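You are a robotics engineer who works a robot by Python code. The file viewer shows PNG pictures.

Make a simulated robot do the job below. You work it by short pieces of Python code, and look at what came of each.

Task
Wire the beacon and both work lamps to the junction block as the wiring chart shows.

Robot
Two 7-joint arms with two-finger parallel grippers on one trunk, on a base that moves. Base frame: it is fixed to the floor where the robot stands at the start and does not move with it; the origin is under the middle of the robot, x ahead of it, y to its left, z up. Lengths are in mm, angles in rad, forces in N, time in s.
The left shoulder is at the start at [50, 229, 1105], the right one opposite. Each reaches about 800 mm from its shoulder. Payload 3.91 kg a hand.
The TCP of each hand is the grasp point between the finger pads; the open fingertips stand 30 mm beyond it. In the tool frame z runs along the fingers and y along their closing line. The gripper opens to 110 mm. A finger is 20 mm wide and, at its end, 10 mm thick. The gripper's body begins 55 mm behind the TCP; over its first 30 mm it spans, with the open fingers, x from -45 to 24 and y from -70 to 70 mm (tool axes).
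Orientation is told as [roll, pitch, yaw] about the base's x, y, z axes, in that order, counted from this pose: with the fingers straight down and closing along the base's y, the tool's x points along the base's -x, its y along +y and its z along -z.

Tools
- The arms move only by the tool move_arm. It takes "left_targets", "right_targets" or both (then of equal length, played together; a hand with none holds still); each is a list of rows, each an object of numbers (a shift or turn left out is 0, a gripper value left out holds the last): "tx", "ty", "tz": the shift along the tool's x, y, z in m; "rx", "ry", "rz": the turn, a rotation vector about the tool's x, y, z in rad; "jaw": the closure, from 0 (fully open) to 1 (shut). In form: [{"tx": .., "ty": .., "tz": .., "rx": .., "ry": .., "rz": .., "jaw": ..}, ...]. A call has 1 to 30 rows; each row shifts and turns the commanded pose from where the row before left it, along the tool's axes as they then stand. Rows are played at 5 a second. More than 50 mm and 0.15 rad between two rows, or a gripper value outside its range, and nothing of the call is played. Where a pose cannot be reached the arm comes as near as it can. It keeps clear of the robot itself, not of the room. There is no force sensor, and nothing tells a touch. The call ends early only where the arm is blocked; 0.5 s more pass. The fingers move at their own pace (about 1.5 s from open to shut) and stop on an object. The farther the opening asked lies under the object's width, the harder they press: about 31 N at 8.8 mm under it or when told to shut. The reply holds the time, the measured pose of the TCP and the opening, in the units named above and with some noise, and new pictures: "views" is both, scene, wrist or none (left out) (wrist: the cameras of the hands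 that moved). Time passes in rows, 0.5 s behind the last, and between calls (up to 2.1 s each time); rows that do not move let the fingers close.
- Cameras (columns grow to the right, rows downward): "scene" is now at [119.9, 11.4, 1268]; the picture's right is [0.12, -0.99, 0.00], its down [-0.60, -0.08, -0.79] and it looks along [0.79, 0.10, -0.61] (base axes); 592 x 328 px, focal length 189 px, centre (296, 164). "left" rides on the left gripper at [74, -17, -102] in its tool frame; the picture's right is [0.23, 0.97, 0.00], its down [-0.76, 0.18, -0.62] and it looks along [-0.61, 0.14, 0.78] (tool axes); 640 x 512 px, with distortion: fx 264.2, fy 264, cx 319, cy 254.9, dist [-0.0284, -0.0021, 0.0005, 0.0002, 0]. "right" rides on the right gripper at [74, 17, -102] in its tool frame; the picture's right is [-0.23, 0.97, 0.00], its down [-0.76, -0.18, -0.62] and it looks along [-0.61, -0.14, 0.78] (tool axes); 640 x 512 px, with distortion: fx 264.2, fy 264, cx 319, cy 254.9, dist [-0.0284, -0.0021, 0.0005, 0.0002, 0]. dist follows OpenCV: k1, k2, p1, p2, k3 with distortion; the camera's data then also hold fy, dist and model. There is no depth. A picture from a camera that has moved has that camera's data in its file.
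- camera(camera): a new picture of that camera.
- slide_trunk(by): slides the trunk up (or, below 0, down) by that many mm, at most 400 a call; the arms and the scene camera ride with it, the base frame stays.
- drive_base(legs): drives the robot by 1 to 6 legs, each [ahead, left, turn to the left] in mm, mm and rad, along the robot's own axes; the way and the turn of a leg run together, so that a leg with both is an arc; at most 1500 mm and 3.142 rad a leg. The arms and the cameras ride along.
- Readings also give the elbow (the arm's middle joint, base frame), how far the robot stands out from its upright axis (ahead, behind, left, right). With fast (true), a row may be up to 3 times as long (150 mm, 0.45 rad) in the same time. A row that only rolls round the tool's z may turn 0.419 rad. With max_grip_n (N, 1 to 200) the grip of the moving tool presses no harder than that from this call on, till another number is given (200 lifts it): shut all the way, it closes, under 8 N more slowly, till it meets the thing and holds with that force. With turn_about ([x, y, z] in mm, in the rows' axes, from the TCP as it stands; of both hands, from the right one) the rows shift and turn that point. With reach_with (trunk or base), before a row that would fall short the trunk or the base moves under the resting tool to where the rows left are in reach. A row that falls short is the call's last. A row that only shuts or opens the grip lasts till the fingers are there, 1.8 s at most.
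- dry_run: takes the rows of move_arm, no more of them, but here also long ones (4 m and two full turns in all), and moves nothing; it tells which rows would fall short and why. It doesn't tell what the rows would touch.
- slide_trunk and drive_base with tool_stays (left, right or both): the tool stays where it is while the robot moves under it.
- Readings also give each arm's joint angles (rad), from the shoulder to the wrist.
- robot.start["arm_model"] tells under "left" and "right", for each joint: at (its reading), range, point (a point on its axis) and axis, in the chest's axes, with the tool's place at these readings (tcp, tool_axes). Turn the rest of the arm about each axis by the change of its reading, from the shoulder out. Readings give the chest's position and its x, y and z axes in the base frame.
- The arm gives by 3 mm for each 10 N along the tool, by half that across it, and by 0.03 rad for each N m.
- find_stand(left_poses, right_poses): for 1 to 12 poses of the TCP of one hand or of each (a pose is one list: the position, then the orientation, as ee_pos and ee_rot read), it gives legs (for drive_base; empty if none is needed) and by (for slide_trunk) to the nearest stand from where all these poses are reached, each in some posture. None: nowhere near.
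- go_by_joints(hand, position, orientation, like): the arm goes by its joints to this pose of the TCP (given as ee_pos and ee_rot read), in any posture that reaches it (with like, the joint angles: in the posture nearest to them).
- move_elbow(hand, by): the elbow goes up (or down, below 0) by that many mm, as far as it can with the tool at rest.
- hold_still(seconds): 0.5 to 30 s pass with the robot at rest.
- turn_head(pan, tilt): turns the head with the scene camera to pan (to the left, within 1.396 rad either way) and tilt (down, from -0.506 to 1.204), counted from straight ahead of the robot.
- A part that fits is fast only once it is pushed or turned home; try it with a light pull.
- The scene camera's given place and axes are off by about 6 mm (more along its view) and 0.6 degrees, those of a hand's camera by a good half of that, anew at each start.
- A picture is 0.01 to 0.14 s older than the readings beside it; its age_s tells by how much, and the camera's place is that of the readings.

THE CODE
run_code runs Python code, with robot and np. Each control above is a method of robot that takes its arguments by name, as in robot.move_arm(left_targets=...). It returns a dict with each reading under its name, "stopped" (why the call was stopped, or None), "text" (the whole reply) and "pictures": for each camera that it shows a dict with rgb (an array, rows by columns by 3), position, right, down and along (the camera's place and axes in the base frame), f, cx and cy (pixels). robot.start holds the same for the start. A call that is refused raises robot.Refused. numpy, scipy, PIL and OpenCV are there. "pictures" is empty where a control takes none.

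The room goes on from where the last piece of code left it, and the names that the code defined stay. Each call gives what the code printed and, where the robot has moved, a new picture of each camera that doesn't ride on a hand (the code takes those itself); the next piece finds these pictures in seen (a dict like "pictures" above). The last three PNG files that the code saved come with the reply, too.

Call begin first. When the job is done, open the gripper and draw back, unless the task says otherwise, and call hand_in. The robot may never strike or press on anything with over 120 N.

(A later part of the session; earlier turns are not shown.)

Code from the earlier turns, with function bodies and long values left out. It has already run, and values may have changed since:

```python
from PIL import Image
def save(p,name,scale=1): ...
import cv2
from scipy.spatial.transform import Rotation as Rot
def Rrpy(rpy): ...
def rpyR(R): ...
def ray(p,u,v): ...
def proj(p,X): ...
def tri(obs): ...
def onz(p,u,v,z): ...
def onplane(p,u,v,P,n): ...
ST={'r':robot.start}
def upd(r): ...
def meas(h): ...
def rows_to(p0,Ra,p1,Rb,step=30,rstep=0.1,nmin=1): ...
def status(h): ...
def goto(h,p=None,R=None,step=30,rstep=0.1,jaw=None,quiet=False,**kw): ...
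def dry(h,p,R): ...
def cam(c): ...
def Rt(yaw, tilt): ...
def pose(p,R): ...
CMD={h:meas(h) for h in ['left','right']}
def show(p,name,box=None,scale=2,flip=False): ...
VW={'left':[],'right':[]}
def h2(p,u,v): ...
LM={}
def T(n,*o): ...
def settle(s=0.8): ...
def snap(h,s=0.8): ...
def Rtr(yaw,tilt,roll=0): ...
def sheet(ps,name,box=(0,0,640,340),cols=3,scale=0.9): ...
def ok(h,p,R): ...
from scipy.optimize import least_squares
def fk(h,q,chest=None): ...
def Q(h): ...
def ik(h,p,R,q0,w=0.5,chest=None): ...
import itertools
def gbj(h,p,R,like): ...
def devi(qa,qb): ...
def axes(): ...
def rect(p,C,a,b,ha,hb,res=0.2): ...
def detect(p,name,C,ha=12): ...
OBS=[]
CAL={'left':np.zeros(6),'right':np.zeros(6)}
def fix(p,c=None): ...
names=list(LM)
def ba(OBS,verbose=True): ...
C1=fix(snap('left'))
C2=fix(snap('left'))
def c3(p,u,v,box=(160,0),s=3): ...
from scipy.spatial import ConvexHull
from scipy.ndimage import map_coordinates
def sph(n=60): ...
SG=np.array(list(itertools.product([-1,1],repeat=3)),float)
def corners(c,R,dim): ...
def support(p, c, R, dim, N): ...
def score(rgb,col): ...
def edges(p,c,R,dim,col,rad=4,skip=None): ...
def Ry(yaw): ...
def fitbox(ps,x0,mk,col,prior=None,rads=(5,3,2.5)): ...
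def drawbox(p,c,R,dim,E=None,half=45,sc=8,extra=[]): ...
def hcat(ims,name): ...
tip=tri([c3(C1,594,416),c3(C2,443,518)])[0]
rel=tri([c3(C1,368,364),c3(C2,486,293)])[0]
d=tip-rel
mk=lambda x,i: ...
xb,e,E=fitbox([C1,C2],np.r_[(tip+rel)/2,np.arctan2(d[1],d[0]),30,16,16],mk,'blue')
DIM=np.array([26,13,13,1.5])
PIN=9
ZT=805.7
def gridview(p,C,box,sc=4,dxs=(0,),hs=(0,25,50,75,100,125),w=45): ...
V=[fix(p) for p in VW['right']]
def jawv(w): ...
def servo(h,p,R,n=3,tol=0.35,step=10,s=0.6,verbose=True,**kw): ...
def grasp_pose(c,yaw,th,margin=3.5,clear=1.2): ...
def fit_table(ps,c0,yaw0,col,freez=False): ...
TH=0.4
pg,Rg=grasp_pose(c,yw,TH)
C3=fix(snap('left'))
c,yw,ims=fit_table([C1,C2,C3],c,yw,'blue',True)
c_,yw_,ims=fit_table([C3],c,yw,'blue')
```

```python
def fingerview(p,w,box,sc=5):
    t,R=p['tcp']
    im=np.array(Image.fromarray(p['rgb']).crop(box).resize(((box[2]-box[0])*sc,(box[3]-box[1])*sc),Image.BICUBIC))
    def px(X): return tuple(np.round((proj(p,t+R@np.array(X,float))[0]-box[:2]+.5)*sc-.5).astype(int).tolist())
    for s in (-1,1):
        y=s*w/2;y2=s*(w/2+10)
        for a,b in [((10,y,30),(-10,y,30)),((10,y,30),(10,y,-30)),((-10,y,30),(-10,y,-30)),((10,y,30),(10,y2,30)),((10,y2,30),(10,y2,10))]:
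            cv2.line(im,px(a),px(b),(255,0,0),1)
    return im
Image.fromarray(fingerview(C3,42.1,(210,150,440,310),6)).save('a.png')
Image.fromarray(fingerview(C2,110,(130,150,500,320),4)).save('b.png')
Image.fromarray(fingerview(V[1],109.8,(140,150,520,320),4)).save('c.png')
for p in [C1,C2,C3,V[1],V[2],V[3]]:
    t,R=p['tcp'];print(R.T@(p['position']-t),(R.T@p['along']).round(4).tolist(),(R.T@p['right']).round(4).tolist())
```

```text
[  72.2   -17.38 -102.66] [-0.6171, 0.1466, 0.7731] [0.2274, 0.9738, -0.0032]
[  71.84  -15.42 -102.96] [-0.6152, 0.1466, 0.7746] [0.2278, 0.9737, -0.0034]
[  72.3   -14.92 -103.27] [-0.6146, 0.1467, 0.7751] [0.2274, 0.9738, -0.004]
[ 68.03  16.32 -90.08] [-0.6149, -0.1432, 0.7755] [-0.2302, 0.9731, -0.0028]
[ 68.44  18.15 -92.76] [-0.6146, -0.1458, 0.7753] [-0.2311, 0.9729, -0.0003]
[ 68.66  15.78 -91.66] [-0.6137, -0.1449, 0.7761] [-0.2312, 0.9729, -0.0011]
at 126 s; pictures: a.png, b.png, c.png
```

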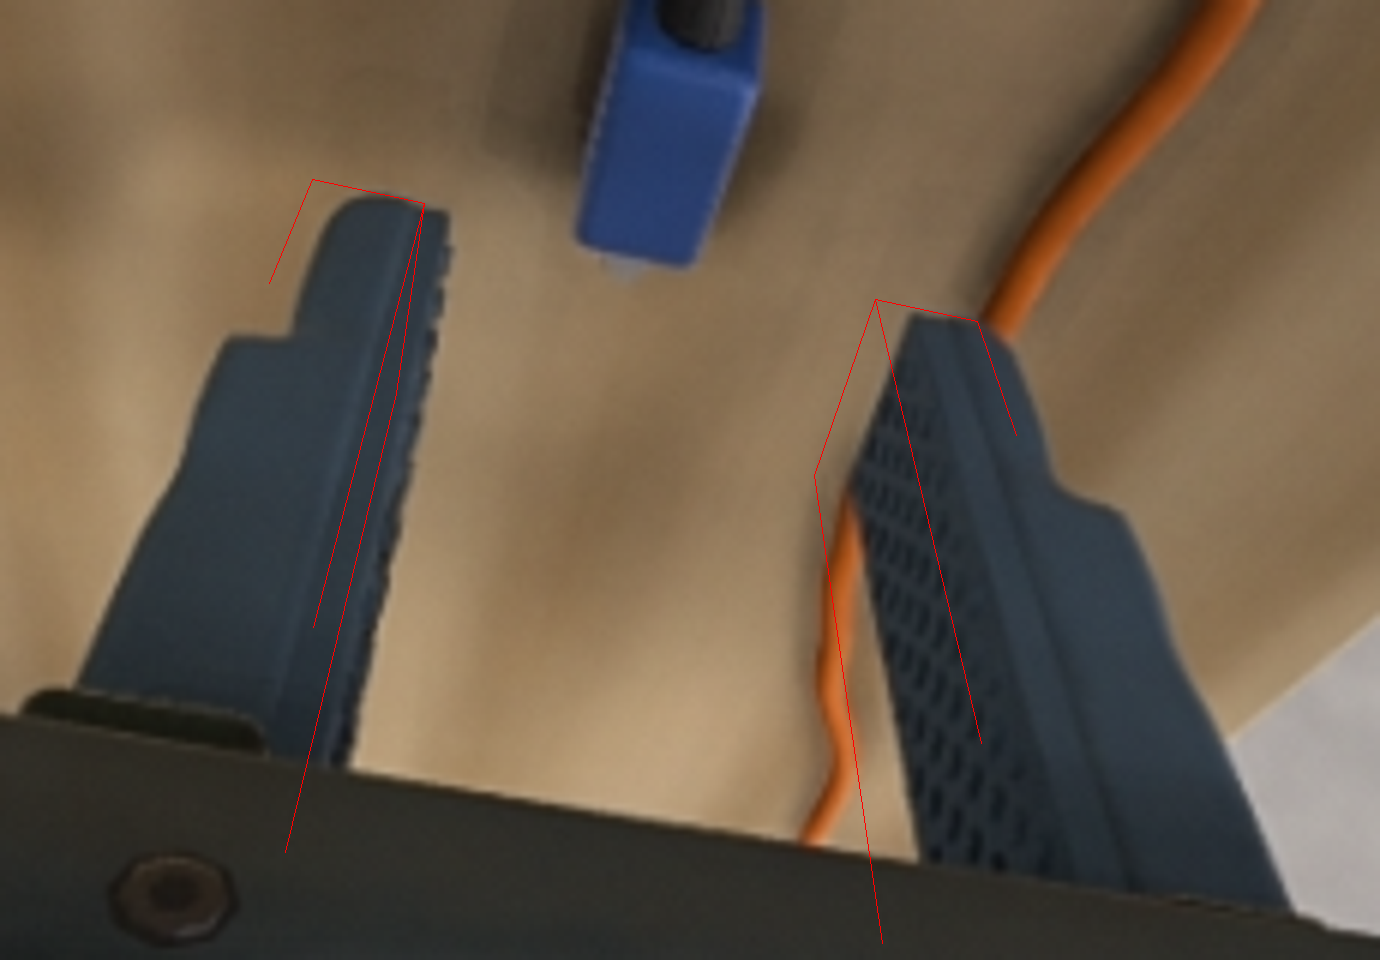

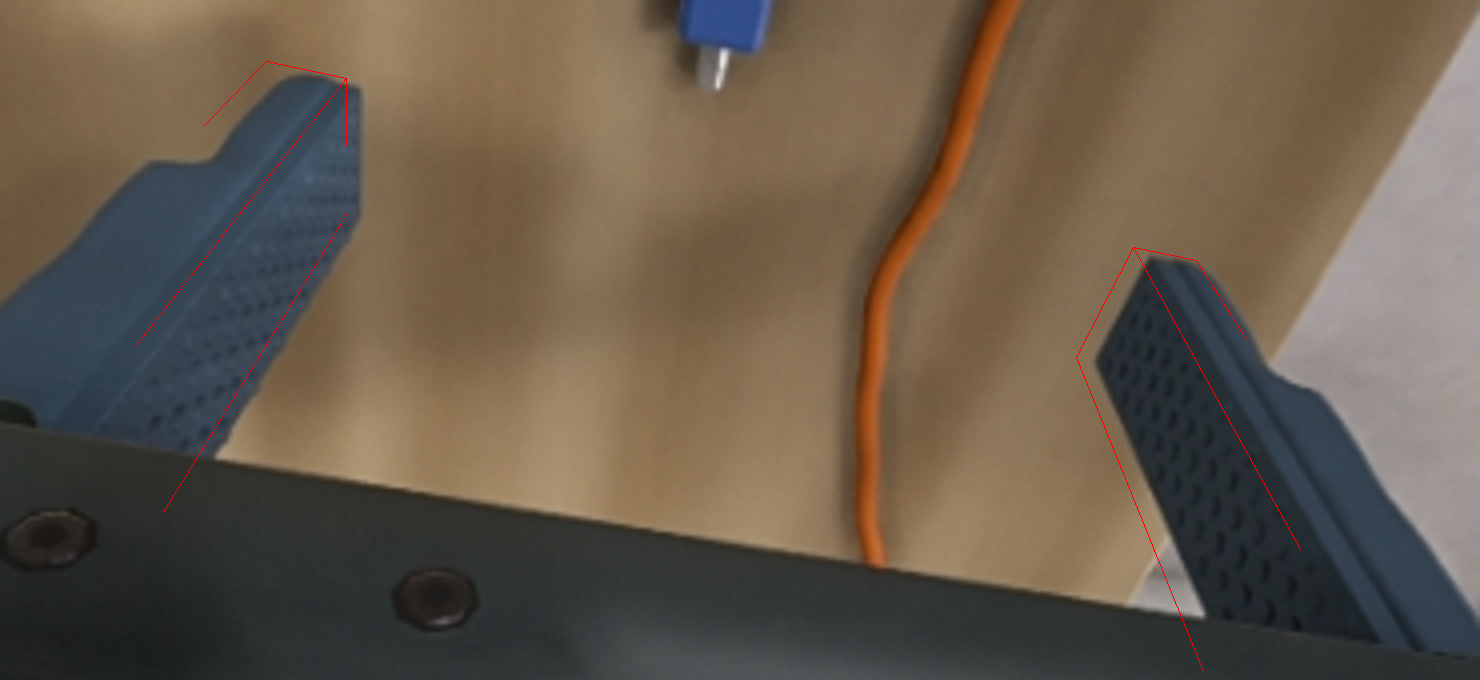

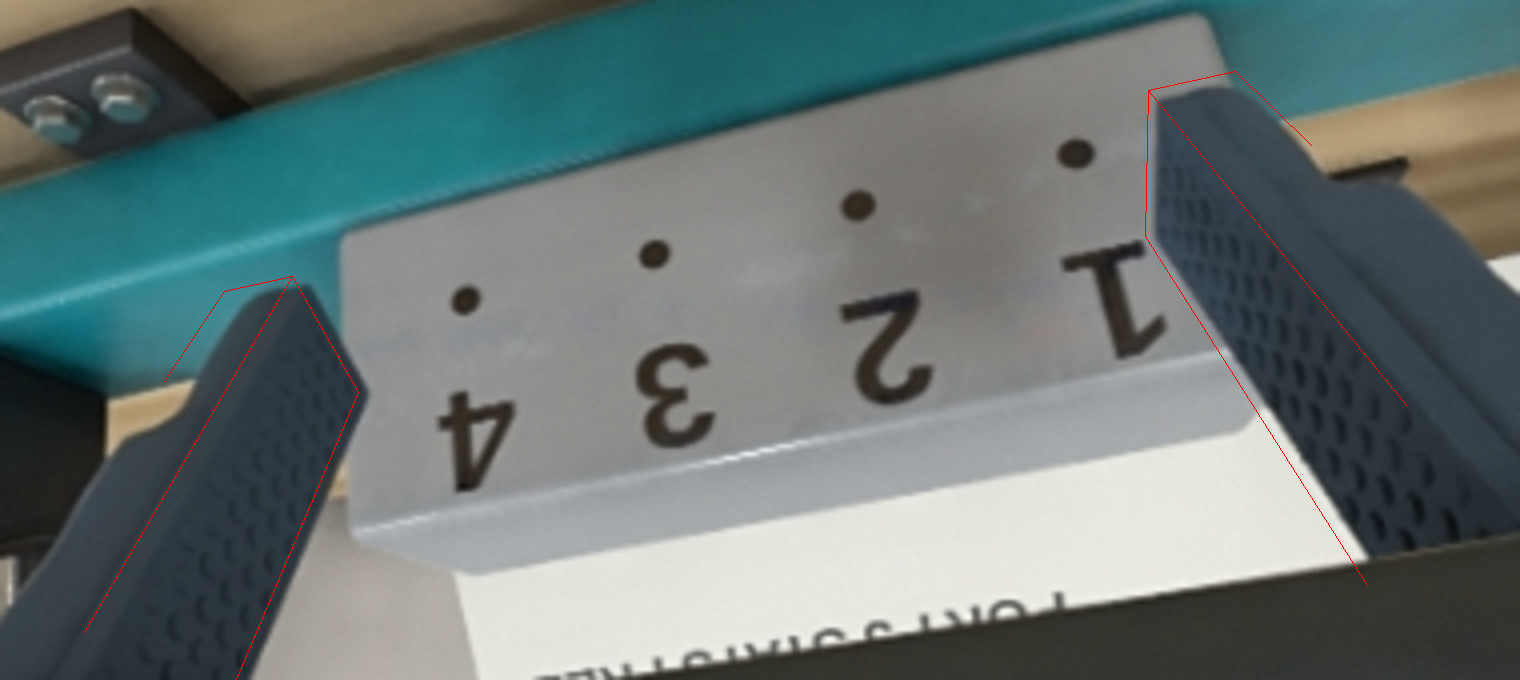

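```python
def orth(M):
    U,_,Vt=np.linalg.svd(M);return U@Vt
NOM={}
for h in VW:
    T_=[];Ms=[]
    for p in VW[h]:
        t,R=p['tcp'];T_.append(R.T@(p['position']-t));Ms.append(R.T@np.stack([p['right'],p['down'],p['along']],1))
    T_=np.array(T_);M=orth(np.mean(Ms,0));NOM[h]=(np.array([74,-17 if h=='left' else 17,-102.]),M)
    print(h,T_.mean(0),T_.std(0),np.array([Rot.from_matrix(m@M.T).as_rotvec()*1000 for m in Ms]).std(0))
def frompose(p,t,R):
    q=dict(p);c,M=NOM[p['h']];q['position']=t+R@c;q['right'],q['down'],q['along']=(R@M).T;return q
def camtcp(p):
    c,M=NOM[p['h']];R=orth(np.stack([p['right'],p['down'],p['along']],1))@M.T
    return p['position']-R@c,R
def blend(poses,w):
    w=np.array(w,float)/sum(w)
    return sum(a*t for a,(t,R) in zip(w,poses)),orth(sum(a*R for a,(t,R) in zip(w,poses)))
RAW={h:list(VW[h]) for h in VW}
for w in [(1,0,0),(0,1,0),(0,0,1),(1,1,0),(1,1,1)]:
    for h in VW: VW[h]=[frompose(p,*blend([camtcp(p),p['tcp'],p['cmd']],w)) for p in RAW[h]]
    print('---',w);xx=ba(OBS,False)
for h in VW: VW[h]=RAW[h]
```

```text
left [  73.69  -17.19 -102.64] [0.73 1.11 0.84] [1.64 1.11 1.03]
right [  73.31   17.37 -102.82] [1.25 0.85 1.11] [1.05 1.09 1.23]
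--- (1, 0, 0)
rms 0.6916429097307394
[  0.64   1.51   0.24 -13.06   3.37   3.09] [0.54 0.73 0.35 2.66 2.13 1.1 ]
[  0.21  -3.66  10.16 -10.02  -0.44   3.13] [0.44 0.53 0.27 1.79 1.64 0.87]
p1 [799.45 252.2  875.26] [0.31 0.25 0.37]
p2 [801.3  212.29 875.2 ] [0.28 0.24 0.35]
p3 [803.04 172.16 875.3 ] [0.28 0.22 0.34]
p4 [805.09 132.2  875.28] [0.3  0.23 0.35]
rl [812.26 -22.56 875.57] [0.57 0.33 0.45]
be [792.78 391.68 875.16] [0.3  0.26 0.37]
ll [787.65 527.19 875.11] [0.89 0.36 0.56]
--- (0, 1, 0)
rms 0.769783401062448
[-1.51  4.01  0.41  2.7  -0.28  4.97] [0.54 0.72 0.34 2.63 2.09 1.11]
[-0.64  1.25  9.76  8.4  -6.16 -2.79] [0.44 0.53 0.27 1.81 1.63 0.88]
p1 [798.04 249.28 874.58] [0.31 0.24 0.37]
p2 [799.99 209.28 874.64] [0.28 0.24 0.35]
p3 [802.21 169.27 874.48] [0.28 0.22 0.34]
p4 [804.06 129.28 874.61] [0.29 0.22 0.35]
rl [809.14 -24.95 876.52] [0.57 0.33 0.45]
be [790.99 389.3  874.82] [0.3  0.26 0.37]
ll [784.55 523.31 875.26] [0.86 0.35 0.56]
--- (0, 0, 1)
rms 0.5441170713516778
[-1.08  1.56 -0.86 -4.66  3.52 -1.34] [0.54 0.73 0.35 2.65 2.11 1.1 ]
[-0.4  -2.57  9.59 -6.25 -1.99  2.61] [0.44 0.53 0.27 1.79 1.62 0.87]
p1 [797.3  249.85 873.79] [0.31 0.25 0.37]
p2 [799.17 209.92 873.97] [0.28 0.24 0.35]
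p3 [801.72 169.96 873.71] [0.28 0.22 0.34]
p4 [803.75 129.93 873.75] [0.3  0.23 0.35]
rl [810.43 -25.4  874.14] [0.58 0.33 0.45]
be [792.24 390.71 872.65] [0.3  0.26 0.37]
ll [787.71 526.95 871.57] [0.89 0.36 0.57]
--- (1, 1, 0)
rms 0.5211119337045722
[-0.47  2.77  0.32 -5.11  1.65  4.07] [0.54 0.73 0.34 2.65 2.11 1.11]
[-0.25 -1.22  9.96 -0.86 -3.19  0.22] [0.44 0.53 0.27 1.8  1.63 0.87]
p1 [798.74 250.74 874.92] [0.31 0.25 0.37]
p2 [800.64 210.78 874.92] [0.28 0.24 0.35]
p3 [802.62 170.71 874.89] [0.28 0.22 0.34]
p4 [804.57 130.74 874.94] [0.29 0.23 0.35]
rl [810.72 -23.76 876.02] [0.57 0.33 0.45]
be [791.86 390.48 874.99] [0.3  0.26 0.37]
ll [786.05 525.22 875.19] [0.87 0.35 0.56]
--- (1, 1, 1)
rms 0.39578584556313406
[-0.66  2.36 -0.06 -4.96  2.19  2.26] [0.54 0.73 0.35 2.65 2.11 1.11]
[-0.31 -1.68  9.85 -2.66 -2.74  1.04] [0.44 0.53 0.27 1.8  1.63 0.87]
p1 [798.25 250.43 874.54] [0.31 0.25 0.37]
p2 [800.14 210.49 874.6 ] [0.28 0.24 0.35]
p3 [802.32 170.46 874.49] [0.28 0.22 0.34]
p4 [804.3  130.47 874.54] [0.3  0.23 0.35]
rl [810.64 -24.3  875.38] [0.57 0.33 0.45]
be [791.99 390.55 874.21] [0.3  0.26 0.37]
ll [786.64 525.79 873.97] [0.88 0.36 0.56]
at 126 s; pictures: none, as the robot has not moved
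```

```python
def bl(p,w=(1,1,1.3)):
    t,R=blend([camtcp(p),p['tcp'],p['cmd']],w);q=frompose(p,t,R);q['T']=(t,R);return q
def toolcam(h,p=None):
    p=RAW[h][0] if p is None else p
    return fix(frompose(p,np.zeros(3),np.eye(3)))
def cc(u,v,b,s): return np.array([(u+.5)/s-.5+b[0],(v+.5)/s-.5+b[1]])
FING=[('left',55,-1,cc(360,88,(130,150),4),cc(360,215,(130,150),4)),('left',55,1,cc(1150,258,(130,150),4),cc(1097,362,(130,150),4)),('left',21.05,1,cc(911,315,(210,150),6),cc(848,487,(210,150),6)),
('right',54.9,-1,cc(310,287,(140,150),4),cc(368,393,(140,150),4)),('right',54.9,1,cc(1157,100,(140,150),4),cc(1155,228,(140,150),4))]
def ba2(OBS,wf=1/0.7):
    B={(h,k):bl(VW[h][k]) for h,k in set((o[0],o[1]) for o in OBS)}
    TC={h:frompose(RAW[h][0],np.zeros(3),np.eye(3)) for h in RAW}
    keys=list(B)
    def f(x):
        cs={'left':x[:6],'right':x[6:12]};X=dict(zip(names,x[12:33].reshape(-1,3)));D=x[33:].reshape(-1,3)
        F={}
        for i,k in enumerate(keys):
            F[k]=fix(B[k],cs[k[0]]);F[k]['position']=F[k]['position']+D[i]
        r=np.concatenate([proj(F[h,k],X[n])[0]-uv for h,k,n,uv in OBS])
        rf=np.concatenate([(proj(fix(TC[h],cs[h]),[[9.5,s*y,29.8],[-9.5,s*y,29.8]])-[a,b]).ravel() for h,y,s,a,b in FING])
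        f.r,f.rf=r,rf
        return np.r_[r/0.15,rf*wf,D.ravel()/0.4,x[:3]/4,x[3:6]/7,x[6:9]/4,x[9:12]/7]
    x0=np.r_[CAL['left'],CAL['right'],np.concatenate([LM[n] for n in names]),np.zeros(3*len(keys))]
    s=least_squares(f,x0);f(s.x)
    sd=np.sqrt(np.diag(np.linalg.inv(s.jac.T@s.jac)))
    print('rms',np.sqrt((f.r**2).mean()),'fing',f.rf.round(1),'D',s.x[33:].reshape(-1,3).std(0))
    print(s.x[:6],sd[:6]);print(s.x[6:12],sd[6:12])
    for i,n in enumerate(names): print(n,s.x[12+3*i:15+3*i],sd[12+3*i:15+3*i])
    return s.x
x=ba2(OBS,0.001);x=ba2(OBS)
CAL['left']=x[:6].copy();CAL['right']=x[6:12].copy()
for i,n in enumerate(names): LM[n]=x[12+3*i:15+3*i].copy()
Pm=np.array([LM[n] for n in names]);cf=np.polyfit(Pm[:,1],Pm[:,0],1);YAW=float(np.arctan(-cf[0]));print(YAW,Pm[:,0]-np.polyval(cf,Pm[:,1]))
C1,C2,C3=[fix(bl(p)) for p in VW['left'][-3:]]
def b6(p,u,v): return (p,*cc(u,v,(210,150),6))
print('tip',tri([c3(C1,594,416),c3(C2,443,518)]))
print('top front corner +x',tri([c3(C1,540,446),c3(C2,423,480)]),tri([c3(C1,540,446),c3(C2,423,480),b6(C3,578,240)]))
print('top rear corner +x',tri([c3(C1,414,420),c3(C2,442,350)]),tri([c3(C1,414,420),c3(C2,442,350),b6(C3,620,55)]))
```

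```text
rms 0.06690832020066395 fing [ 1.1  0.4  0.8  0.5 -2.5 -0.6 -2.7 -0.6 -2.1 -0.6 -1.7 -1.6  1.3 -1.7  1.6 -0.9 -1.7 -0.3 -1.8  1.6] D [0.21 0.36 0.31]
[-1.    3.56 -0.55 -1.62  4.13  2.18] [0.49 0.62 0.41 1.58 1.83 0.95]
[-1.17 -1.05  9.93 -0.74  1.58  3.98] [0.41 0.52 0.39 0.93 1.07 0.86]
p1 [798.12 250.54 875.  ] [0.3  0.33 0.5 ]
p2 [799.94 210.6  875.08] [0.31 0.33 0.49]
p3 [801.82 170.66 875.11] [0.3  0.33 0.49]
p4 [803.78 130.74 875.08] [0.31 0.33 0.5 ]
rl [811.7  -24.34 874.84] [0.45 0.4  0.55]
be [791.54 390.75 874.87] [0.38 0.35 0.52]
ll [785.61 525.86 874.68] [0.68 0.4  0.62]
rms 0.06893007634221127 fing [ 1.1  0.5  0.9  0.8 -0.7 -0.1 -1.2  0.  -0.9 -0.3 -0.5 -1.   0.5 -1.2  1.  -0.3 -0.5 -0.3 -0.6  2. ] D [0.25 0.45 0.29]
[-1.32  3.11  0.82 -1.47  2.91  2.08] [0.33 0.29 0.29 1.46 1.66 0.79]
[-1.22 -1.46 11.22 -0.71  1.43  4.2 ] [0.24 0.22 0.27 0.9  1.03 0.73]
p1 [798.85 250.14 874.45] [0.26 0.18 0.21]
p2 [800.6  210.28 874.56] [0.28 0.17 0.22]
p3 [802.48 170.43 874.58] [0.27 0.17 0.21]
p4 [804.43 130.6  874.54] [0.28 0.18 0.22]
rl [812.36 -24.16 874.25] [0.42 0.3  0.29]
be [792.5  390.25 874.25] [0.33 0.21 0.24]
ll [786.78 525.29 873.98] [0.63 0.27 0.35]
0.04623878165503405 [-0.22 -0.31 -0.27 -0.16  0.6  -0.08  0.45]
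tip (array([561.42, 426.96, 807.72]), [0.3, 0.3])
top front corner +x (array([567.52, 417.25, 813.68]), [0.5, 0.5]) (array([567.88, 417.46, 812.64]), [0.5, 0.6, 0.3])
top rear corner +x (array([568.59, 391.39, 813.41]), [0.6, 0.6]) (array([568.82, 391.43, 812.9 ]), [0.6, 0.6, 0.2])
at 126 s; pictures: none, as the robot has not moved
```

```python
def edges(p,c,R,dim,col,rad=4,skip=None):
    K=corners(c,R,dim);uv=proj(p,K);H=ConvexHull(uv);S=score(p['rgb'],col);out=[]
    rel=proj(p,c+np.outer(np.linspace(-dim[0]/2,-dim[0]/2-40,30),R[:,0]))
    pin=proj(p,c+np.outer(np.linspace(dim[0]/2,dim[0]/2+9,6),R[:,0]))
    k_=p['f']/((c-p['position'])@p['along'])
    rearvis=(p['position']-(c-R[:,0]*dim[0]/2))@R[:,0]<0
    frontvis=(p['position']-(c+R[:,0]*dim[0]/2))@R[:,0]>0
    for (i,j),eq in zip(H.simplices,H.equations):
        n=eq[:2];Ln=np.linalg.norm(uv[i]-uv[j])
        if Ln<4: continue
        sv=support(p,c,R,dim,n[None])[0]
        for t in np.linspace(0.1,0.9,max(3,int(Ln/1.5))):
            q=uv[i]*(1-t)+uv[j]*t;q=q+n*(sv-q@n)
            if rearvis and np.linalg.norm(rel-q,axis=1).min()<4.6*k_: continue
            if frontvis and np.linalg.norm(pin-q,axis=1).min()<3.2*k_: continue
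            ss=np.arange(-rad-.5,rad+.51,.25);pts=q+ss[:,None]*n
            v=map_coordinates(S,[pts[:,1],pts[:,0]],order=1)
            g=-(v[4:]-v[:-4]);k=g.argmax()
            if g[k]<7 or k==0 or k==len(g)-1: continue
            lo,hi=max(0,k-4),min(len(g),k+5);w=np.clip(g[lo:hi]-.4*g[k],0,None)
            s0=(w*ss[2:-2][lo:hi]).sum()/w.sum()
            e=q+s0*n
            if skip is not None and skip(e): continue
            out.append((e,n))
    return np.array([o[0] for o in out]).reshape(-1,2),np.array([o[1] for o in out]).reshape(-1,2)
mk=lambda x,i:(x[:3]+x[7+3*i:10+3*i],Ry(x[3]),np.r_[x[4:7],1.5])
xb,e,E=fitbox([C1,C2,C3],np.r_[561.8,404.5,807.5,1.59,26,13,13,np.zeros(9)],mk,'blue',prior=lambda x:x[7:]*1.0);print(xb.round(3).tolist(),e)
hcat([drawbox(p,*mk(xb,i),E[i],sc=6) for i,p in enumerate([C1,C2,C3])],'a.png')
```

```text
[561.903, 403.925, 807.925, 1.578, 27.221, 13.334, 13.445, -0.224, -0.517, 0.056, 0.33, -0.01, 0.382, -0.043, 0.617, -1.214] 0.16520162414403217
at 126 s; pictures: a.png
```

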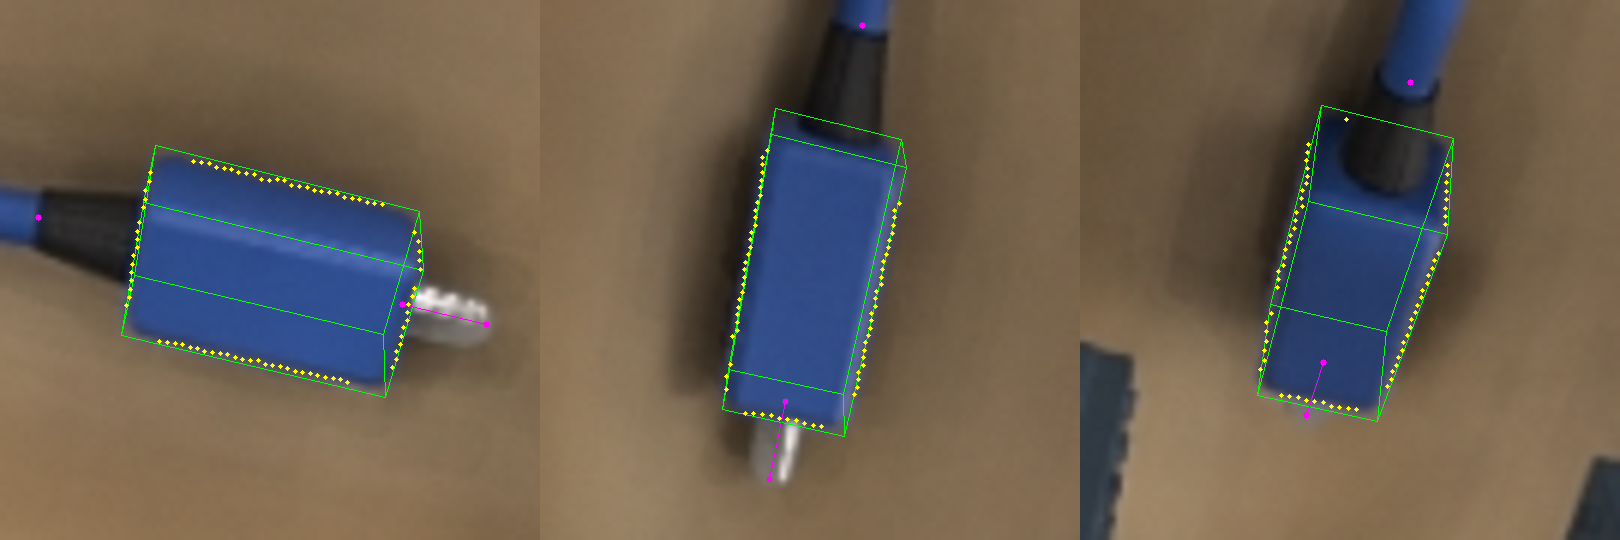

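```python
ZT=800.8;DIM=np.array([27,13.3,13.3,1.5])
def look(h,s=0.7): return fix(bl(snap(h,s)))
c,yw=xb[:3].copy(),xb[3]
pg,Rg=grasp_pose(c,yw,TH,margin=3.0,clear=1.5);print(pg)
goto('left',pg+[0,0,12],Rg,step=10)
goto('left',pg,Rg,step=4)
C4=look('left');status('left')
c_,yw_,ims=fit_table([C4],c,yw,'blue')
hcat(ims,'a.png');show(C4,'b.png',(160,60,480,316),4)
```

```text
[561.98 393.03 833.83]
left t 127.2 pos [562.  393.3 848.4] rpy [0.001, -0.397, 1.58] w 42.1 err [0.02 0.27 2.57] mrad [-3.  1.  2.] stop None
left t 128.1 pos [561.7 392.2 834.8] rpy [0.003, -0.397, 1.58] w 42.1 err [-0.28 -0.83  0.97] mrad [-3.  3.  3.] stop None
left t 128.8 pos [561.7 392.1 834.8] rpy [0.001, -0.397, 1.58] w 42.1 err [-0.28 -0.93  0.97] mrad [-3.  1.  2.] stop None
plug [562.39 403.07 807.3 ] 1.582 res 0.26 [66]
at 129 s; pictures: scene, a.png, b.png
```

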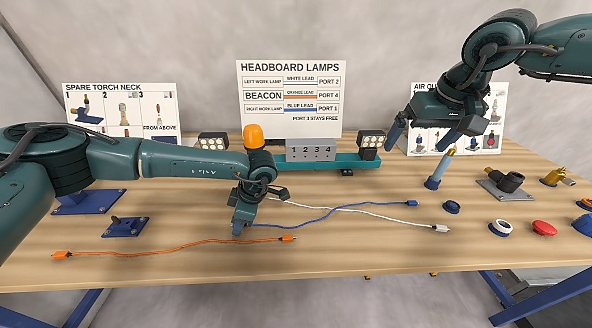

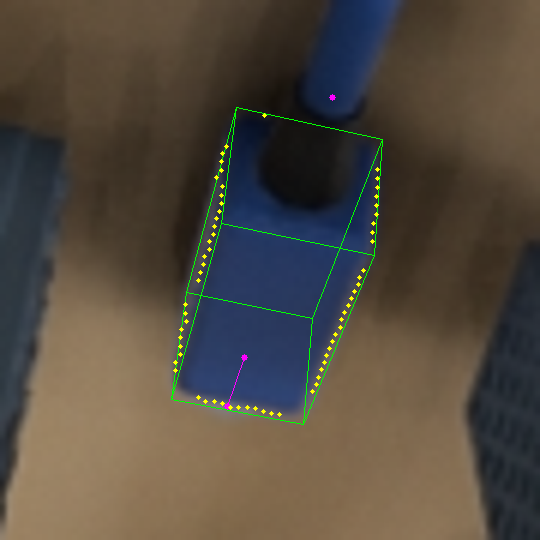

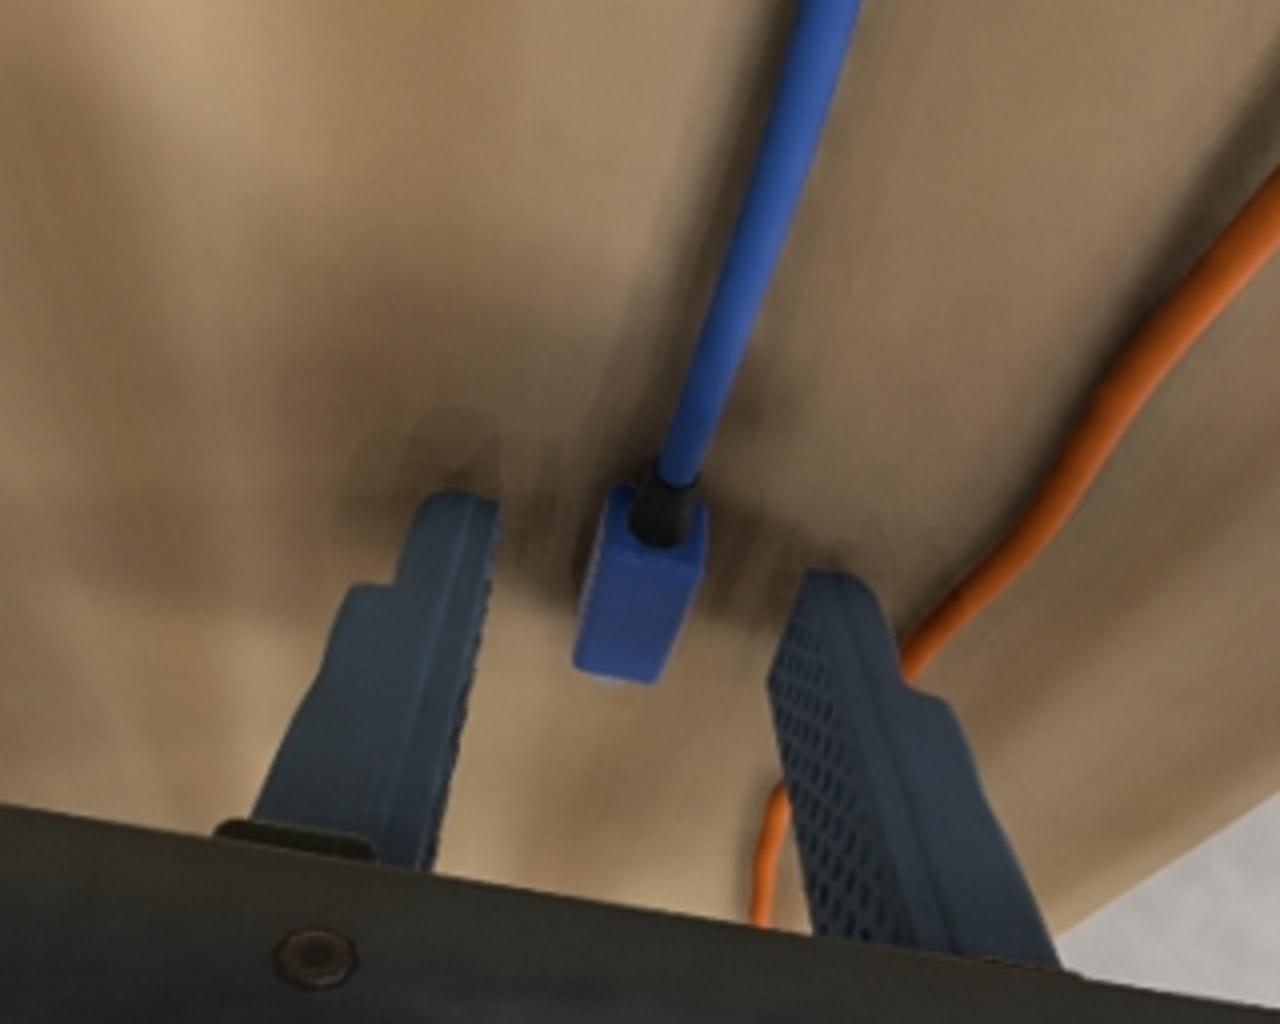

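```python
def jaw(h,j,**kw):
    r=upd(robot.move_arm(**{h+'_targets':[{'jaw':float(j)}]},**kw));status(h);return r
goto('left',pg+[0.3,-0.5,-0.5],Rg)
jaw('left',jawv(20));jaw('left',1.0)
C5=look('left');status('left')
goto('left',CMD['left'][0]+[0,-3,30],step=10)
C6=look('left');status('left')
show(C5,'a.png',(260,140,380,260),7);show(C6,'b.png',(260,140,380,260),7)
```

```text
left t 129.1 pos [562.7 393.8 834.7] rpy [0.001, -0.397, 1.582] w 42.1 err [0.42 1.27 1.37] mrad [-3.  1.  4.] stop None
left t 129.9 pos [562.5 392.1 833.8] rpy [0.001, -0.397, 1.582] w 19.8 err [ 0.22 -0.43  0.47] mrad [-3.  1.  4.] stop None
left t 130.9 pos [562.4 392.1 833.8] rpy [0.001, -0.397, 1.58] w 12.9 err [ 0.12 -0.43  0.47] mrad [-3.  1.  2.] stop None
left t 131.6 pos [562.4 392.1 833.8] rpy [0.001, -0.397, 1.58] w 12.9 err [ 0.12 -0.43  0.47] mrad [-3.  1.  2.] stop None
left t 132.8 pos [561.7 389.5 863.7] rpy [0.001, -0.397, 1.582] w 12.9 err [-0.58 -0.03  0.37] mrad [-3.  1.  4.] stop None
left t 133.5 pos [561.8 389.4 863.6] rpy [0.001, -0.397, 1.582] w 12.9 err [-0.48 -0.13  0.27] mrad [-3.  1.  4.] stop None
at 134 s; pictures: scene, a.png, b.png
```

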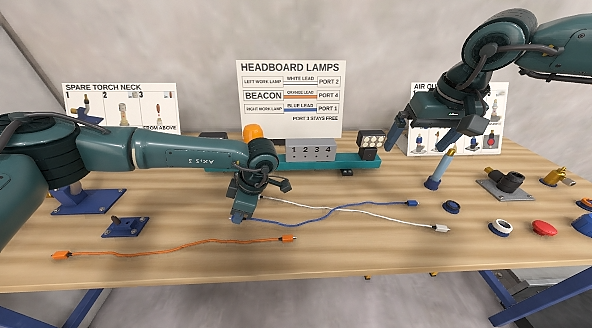

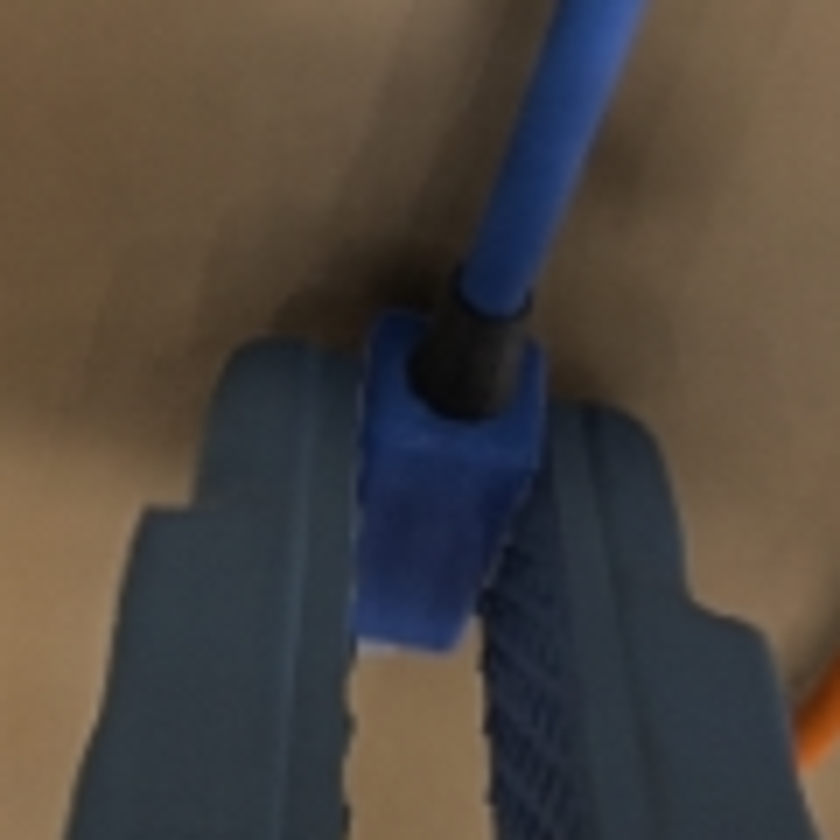

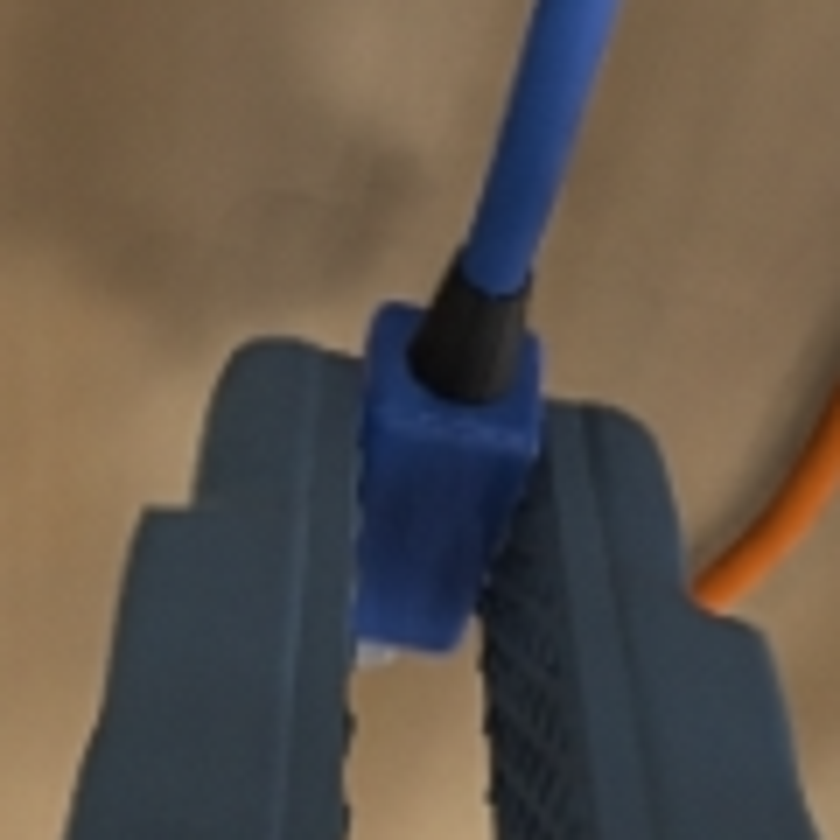

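```python
t5,R5=C5['T']
GR={'left':(R5.T@(np.array([562.3,403.2,807.4])-t5),Rg.T@Ry(yw))}
GR['left'][0][1]=0;print(GR['left'])
def tool_for(h,sock,gap,dy=0,dz=0):
    # gap: distance from pin tip to the socket face
    n,e,z=axes();ct,Rt_=GR[h];R=Ry(YAW)@Rt_.T
    cw=LM[sock]-n*(gap+PIN+DIM[0]/2)+dy*e+dz*z
    return cw-R@ct,R
p,R=tool_for('left','p1',30);print(p,rpyR(R))
ok('left',[620,320,900],Rt(0.9,TH))
goto('left',[620,320,900],Rt(0.9,TH),step=20)
ok('left',p,R)
goto('left',p,R,step=20)
C7=look('left');show(C7,'a.png')
print(Q('left'))
```

```text
(array([ 0.26,  0.  , 28.72]), array([[-0.92, -0.  , -0.39],
       [ 0.  ,  1.  ,  0.  ],
       [ 0.39, -0.  , -0.92]]))
[735.47 247.21 901.01] [-0.   -0.4   0.05]
left t 135.5 pos [620.9 321.1 898.6] rpy [-0.002, -0.398, 0.901] w 12.9 err [ 0.9  1.1 -1.4] mrad [-3. -0.  0.] stop None
left t 137.7 pos [736.3 245.7 901.1] rpy [0.002, -0.396, 0.041] w 12.9 err [ 0.83 -1.51  0.09] mrad [ 2.  4. -4.] stop None
[ 1.63  0.04 -1.78  0.99 -1.75  1.22 -2.07]
at 138 s; pictures: scene, a.png
```

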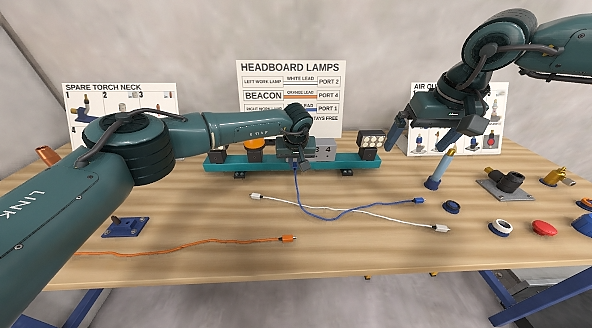

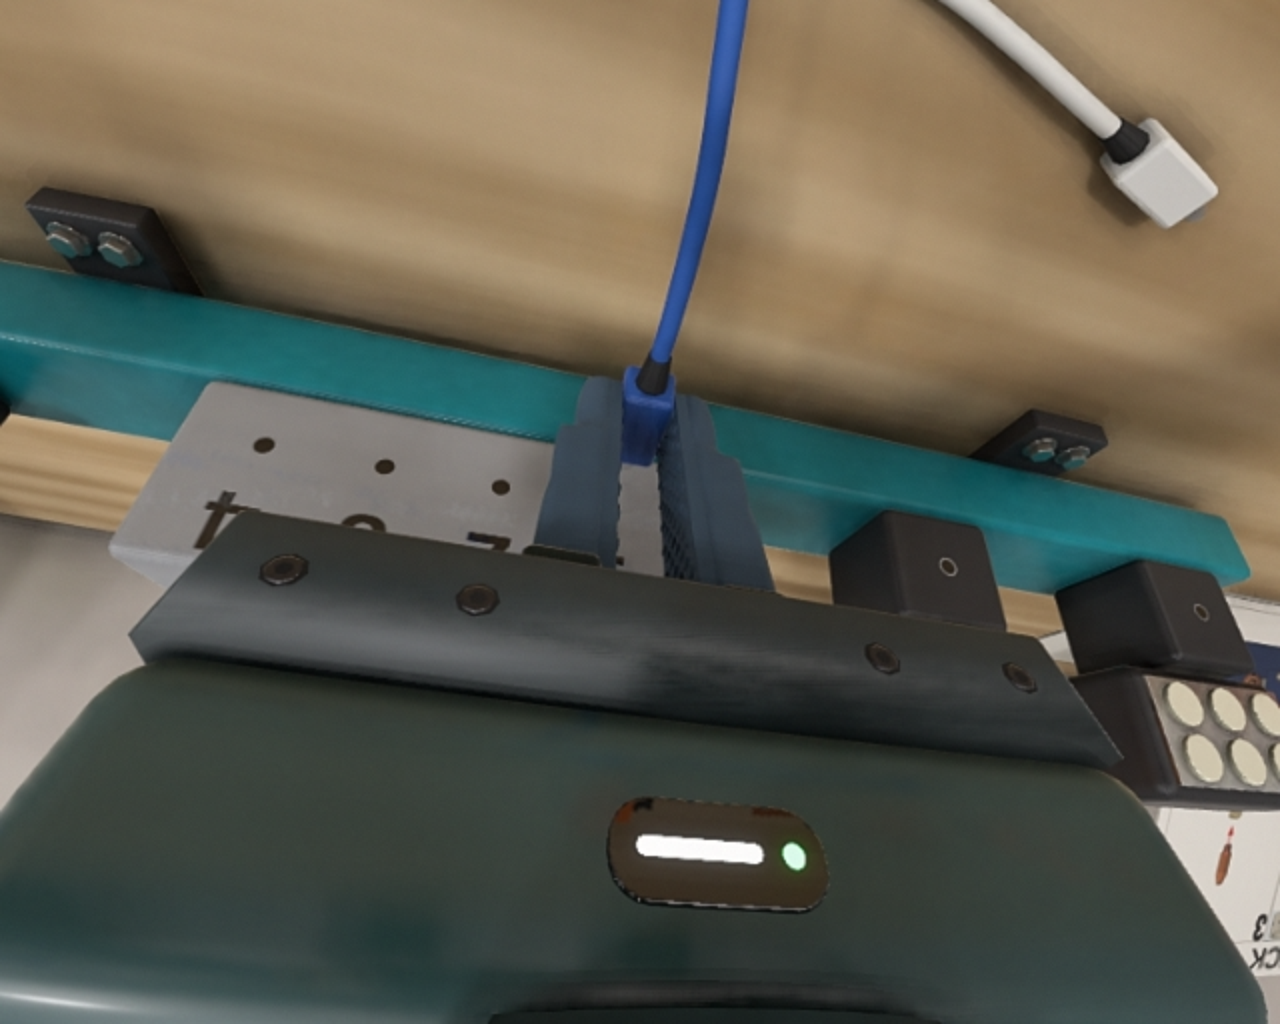

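```python
print(ok('left',*tool_for('left','p1',-16)))
ok('right',[650,60,960],Rt(0.8,0.6))
goto('right',[650,60,960],Rt(0.8,0.6),jaw=jawv(70))
if ok('right',[715,125,915],Rt(1.2,0.7)): goto('right',[715,125,915],Rt(1.2,0.7),step=20)
D1=look('right');show(D1,'a.png');print(Q('right'))
```

```text
True
DRY [650, 60, 960] right hand would fall short: row 5 (row 5: joint 7 at its end (1 is at the shoulder); short by 17.0 mm and 0.105 rad; another posture of the arm reaches the last pose; with reach_with the robot looks for a place from which the rows are in reach)
right t 141.1 pos [646.6  51.2 971.7] rpy [0.016, -0.568, 0.703] w 70.3 err [-3.4 -8.8 11.7] mrad [-12.  33. -88.] stop None
DRY [715, 125, 915] right hand would fall short: row 1, 2, 3 (row 1: joint 7 at its end (1 is at the shoulder); short by 32.0 mm and 0.14 rad; another posture of the arm reaches the last pose; with reach_with the robot looks for a place from which the rows are in reach)
[ 1.66  0.98 -1.59  1.8  -1.57  1.04 -3.02]
at 142 s; pictures: scene, a.png
```

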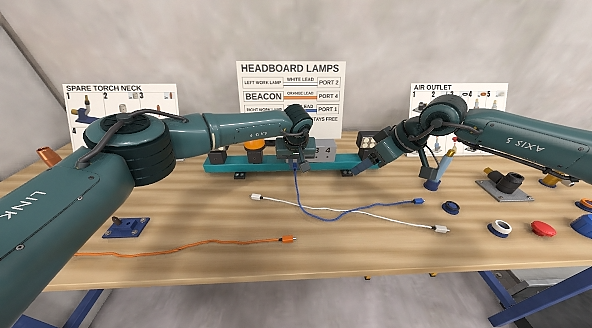

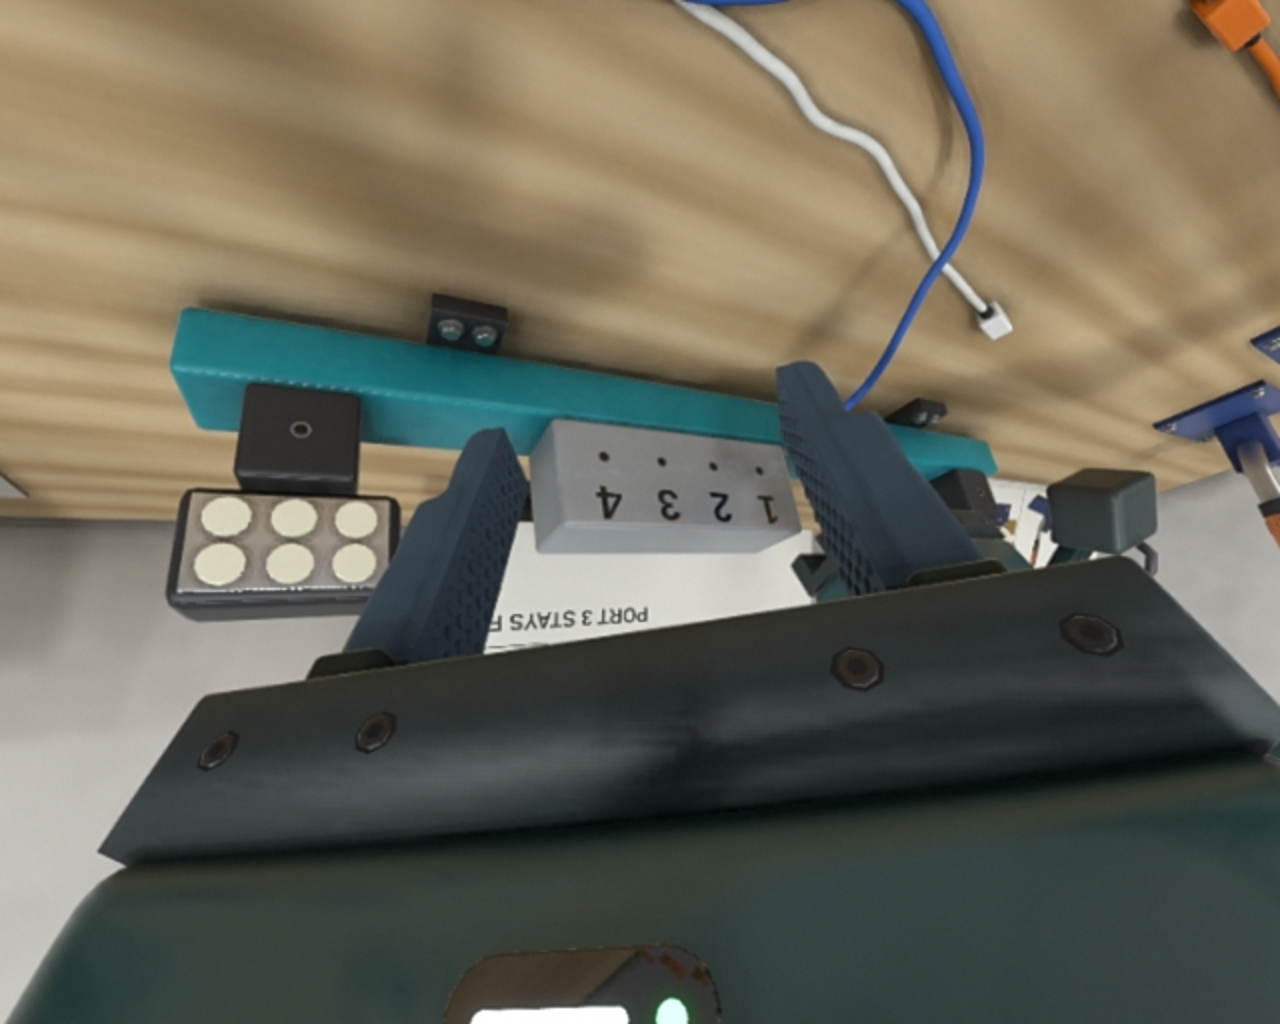

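```python
def goto(h,p=None,R=None,step=30,rstep=0.1,jaw=None,quiet=False,check=True,**kw):
    p0,Ra=CMD[h]
    p=p0 if p is None else np.array(p,float);R=Ra if R is None else R
    if check and not ok(h,p,R): raise RuntimeError('out of reach, not moved')
    rows=rows_to(p0,Ra,p,R,step,rstep)
    if jaw is not None: rows[0]['jaw']=float(jaw)
    for i in range(0,len(rows),30):
        r=upd(robot.move_arm(**{h+'_targets':rows[i:i+30]},**kw))
        if r['stopped'] or 'out of reach' in r['text']:
            print('STOPPED',r['text']);CMD[h]=meas(h);raise RuntimeError('stopped')
    CMD[h]=(p,R)
    if not quiet: status(h)
    return r
CMD['right']=meas('right')
goto('right',[620,0,1080],Rt(0.3,0.9));settle();status('right');print(Q('right'))
qs=Q('right')
qa=qs.copy();qa[5]=0.45
qb=qa.copy();qb[4]+=np.pi;qb[5]=-0.45;qb[6]+=np.pi
for a,b in [(qs,qa),(qa,qb)]:
    for s in np.linspace(0,1,5):
        p,R,pts=fk('right',a+(b-a)*s);print(p,R[:,2])
```

```text
right t 143.3 pos [ 617.9   -2.2 1080. ] rpy [0.002, -0.904, 0.292] w 70.3 err [-2.1 -2.2  0. ] mrad [ 2. -3. -6.] stop None
right t 144.1 pos [ 618.2   -1.9 1079.6] rpy [0.0, -0.902, 0.294] w 70.3 err [-1.8 -1.9 -0.4] mrad [ 1. -2. -6.] stop None
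[ 1.77  1.23 -1.47  2.11 -1.9   1.05 -2.44]
[ 618.78   -1.59 1079.78] [ 0.75  0.23 -0.62]
[ 624.67   19.4  1098.18] [ 0.78  0.34 -0.52]
[ 627.21   38.92 1118.81] [ 0.79  0.44 -0.41]
[ 626.36   56.54 1141.22] [ 0.79  0.54 -0.3 ]
[ 622.13   71.87 1164.9 ] [ 0.77  0.62 -0.17]
[ 622.13   71.87 1164.9 ] [ 0.77  0.62 -0.17]
[ 584.97  110.38 1196.84] [ 0.57  0.82 -0.  ]
[ 590.45  100.9  1238.15] [0.6  0.77 0.21]
[ 621.4    73.56 1227.22] [0.76 0.63 0.16]
[ 622.11   71.89 1164.99] [ 0.77  0.62 -0.17]
at 144 s; pictures: scene
```

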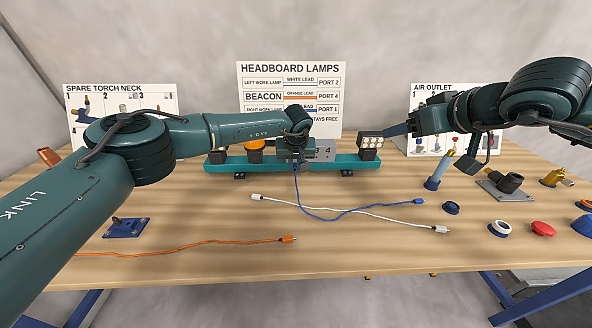

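```python
goto('right',[620,-70,1100],Rt(0.3,0.9))
qs=Q('right')
qa=qs.copy();qa[5]=0.45
qb=qa.copy();qb[4]+=np.pi;qb[5]=-0.45;qb[6]+=np.pi
for qq in [qa,qb]:
    p,R,pts=fk('right',qq);print(p,qq)
    gbj('right',p,R,qq)
```

```text
right t 145.1 pos [ 618.3  -71.4 1099.8] rpy [0.004, -0.904, 0.297] w 70.3 err [-1.7 -1.4 -0.2] mrad [ 4. -3.  0.] stop None
[ 639.29  -21.31 1193.74] [ 1.78  1.37 -1.42  2.01 -1.71  0.45 -2.72]
right t 146.5 pos [ 639.9  -21.8 1194.2] rpy [0.655, -1.415, -0.137] w 70.3 err [ 0.61 -0.49  0.46] mrad [ 0.  3. -3.] stop None
[ 1.69  1.36 -1.32  2.   -1.72  0.47 -2.73]
[ 639.26  -21.24 1193.85] [ 1.78  1.37 -1.42  2.01  1.43 -0.45  0.42]
right t 151.1 pos [ 640.2  -21.5 1193.7] rpy [0.657, -1.417, -0.138] w 70.3 err [ 0.94 -0.26 -0.15] mrad [ 0.  1. -1.] stop None
[ 1.64  1.37 -1.28  2.01  1.41 -0.46  0.41]
at 151 s; pictures: scene
```

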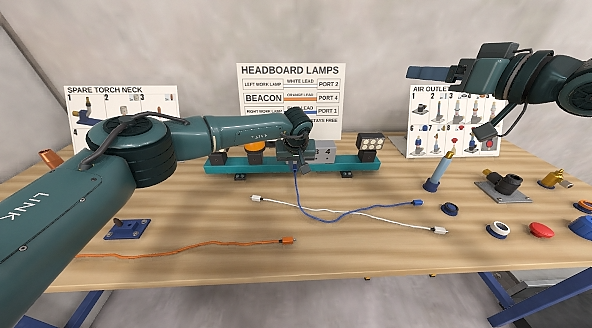

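```python
goto('right',[650,0,1050],Rt(0.7,0.8))
goto('right',[680,70,960],Rt(1.1,0.7))
goto('right',[722,125,915],Rt(1.25,0.7),step=20)
D1=look('right');show(D1,'a.png');print(Q('right'));status('left');status('right')
```

```text
right t 153.0 pos [ 651.5    0.1 1049.4] rpy [0.002, -0.799, 0.699] w 70.3 err [ 1.5  0.1 -0.6] mrad [0. 2. 0.] stop None
right t 154.4 pos [680.7  70.8 960.3] rpy [-0.003, -0.698, 1.101] w 70.3 err [0.7 0.8 0.3] mrad [-3. -1. -1.] stop None
right t 155.9 pos [722.2 124.9 914.6] rpy [0.004, -0.698, 1.246] w 70.3 err [ 0.2 -0.1 -0.4] mrad [-1.  4. -1.] stop None
[ 1.38  0.61 -1.39  1.21  1.88 -1.05 -0.79]
left t 156.6 pos [736.2 246.  901.5] rpy [-0.001, -0.395, 0.043] w 12.9 err [ 0.73 -1.21  0.49] mrad [-1.  5. -4.] stop None
right t 156.6 pos [722.4 125.4 914.5] rpy [0.002, -0.697, 1.245] w 70.3 err [ 0.4  0.4 -0.5] mrad [-2.  2. -4.] stop None
at 157 s; pictures: scene, a.png
```

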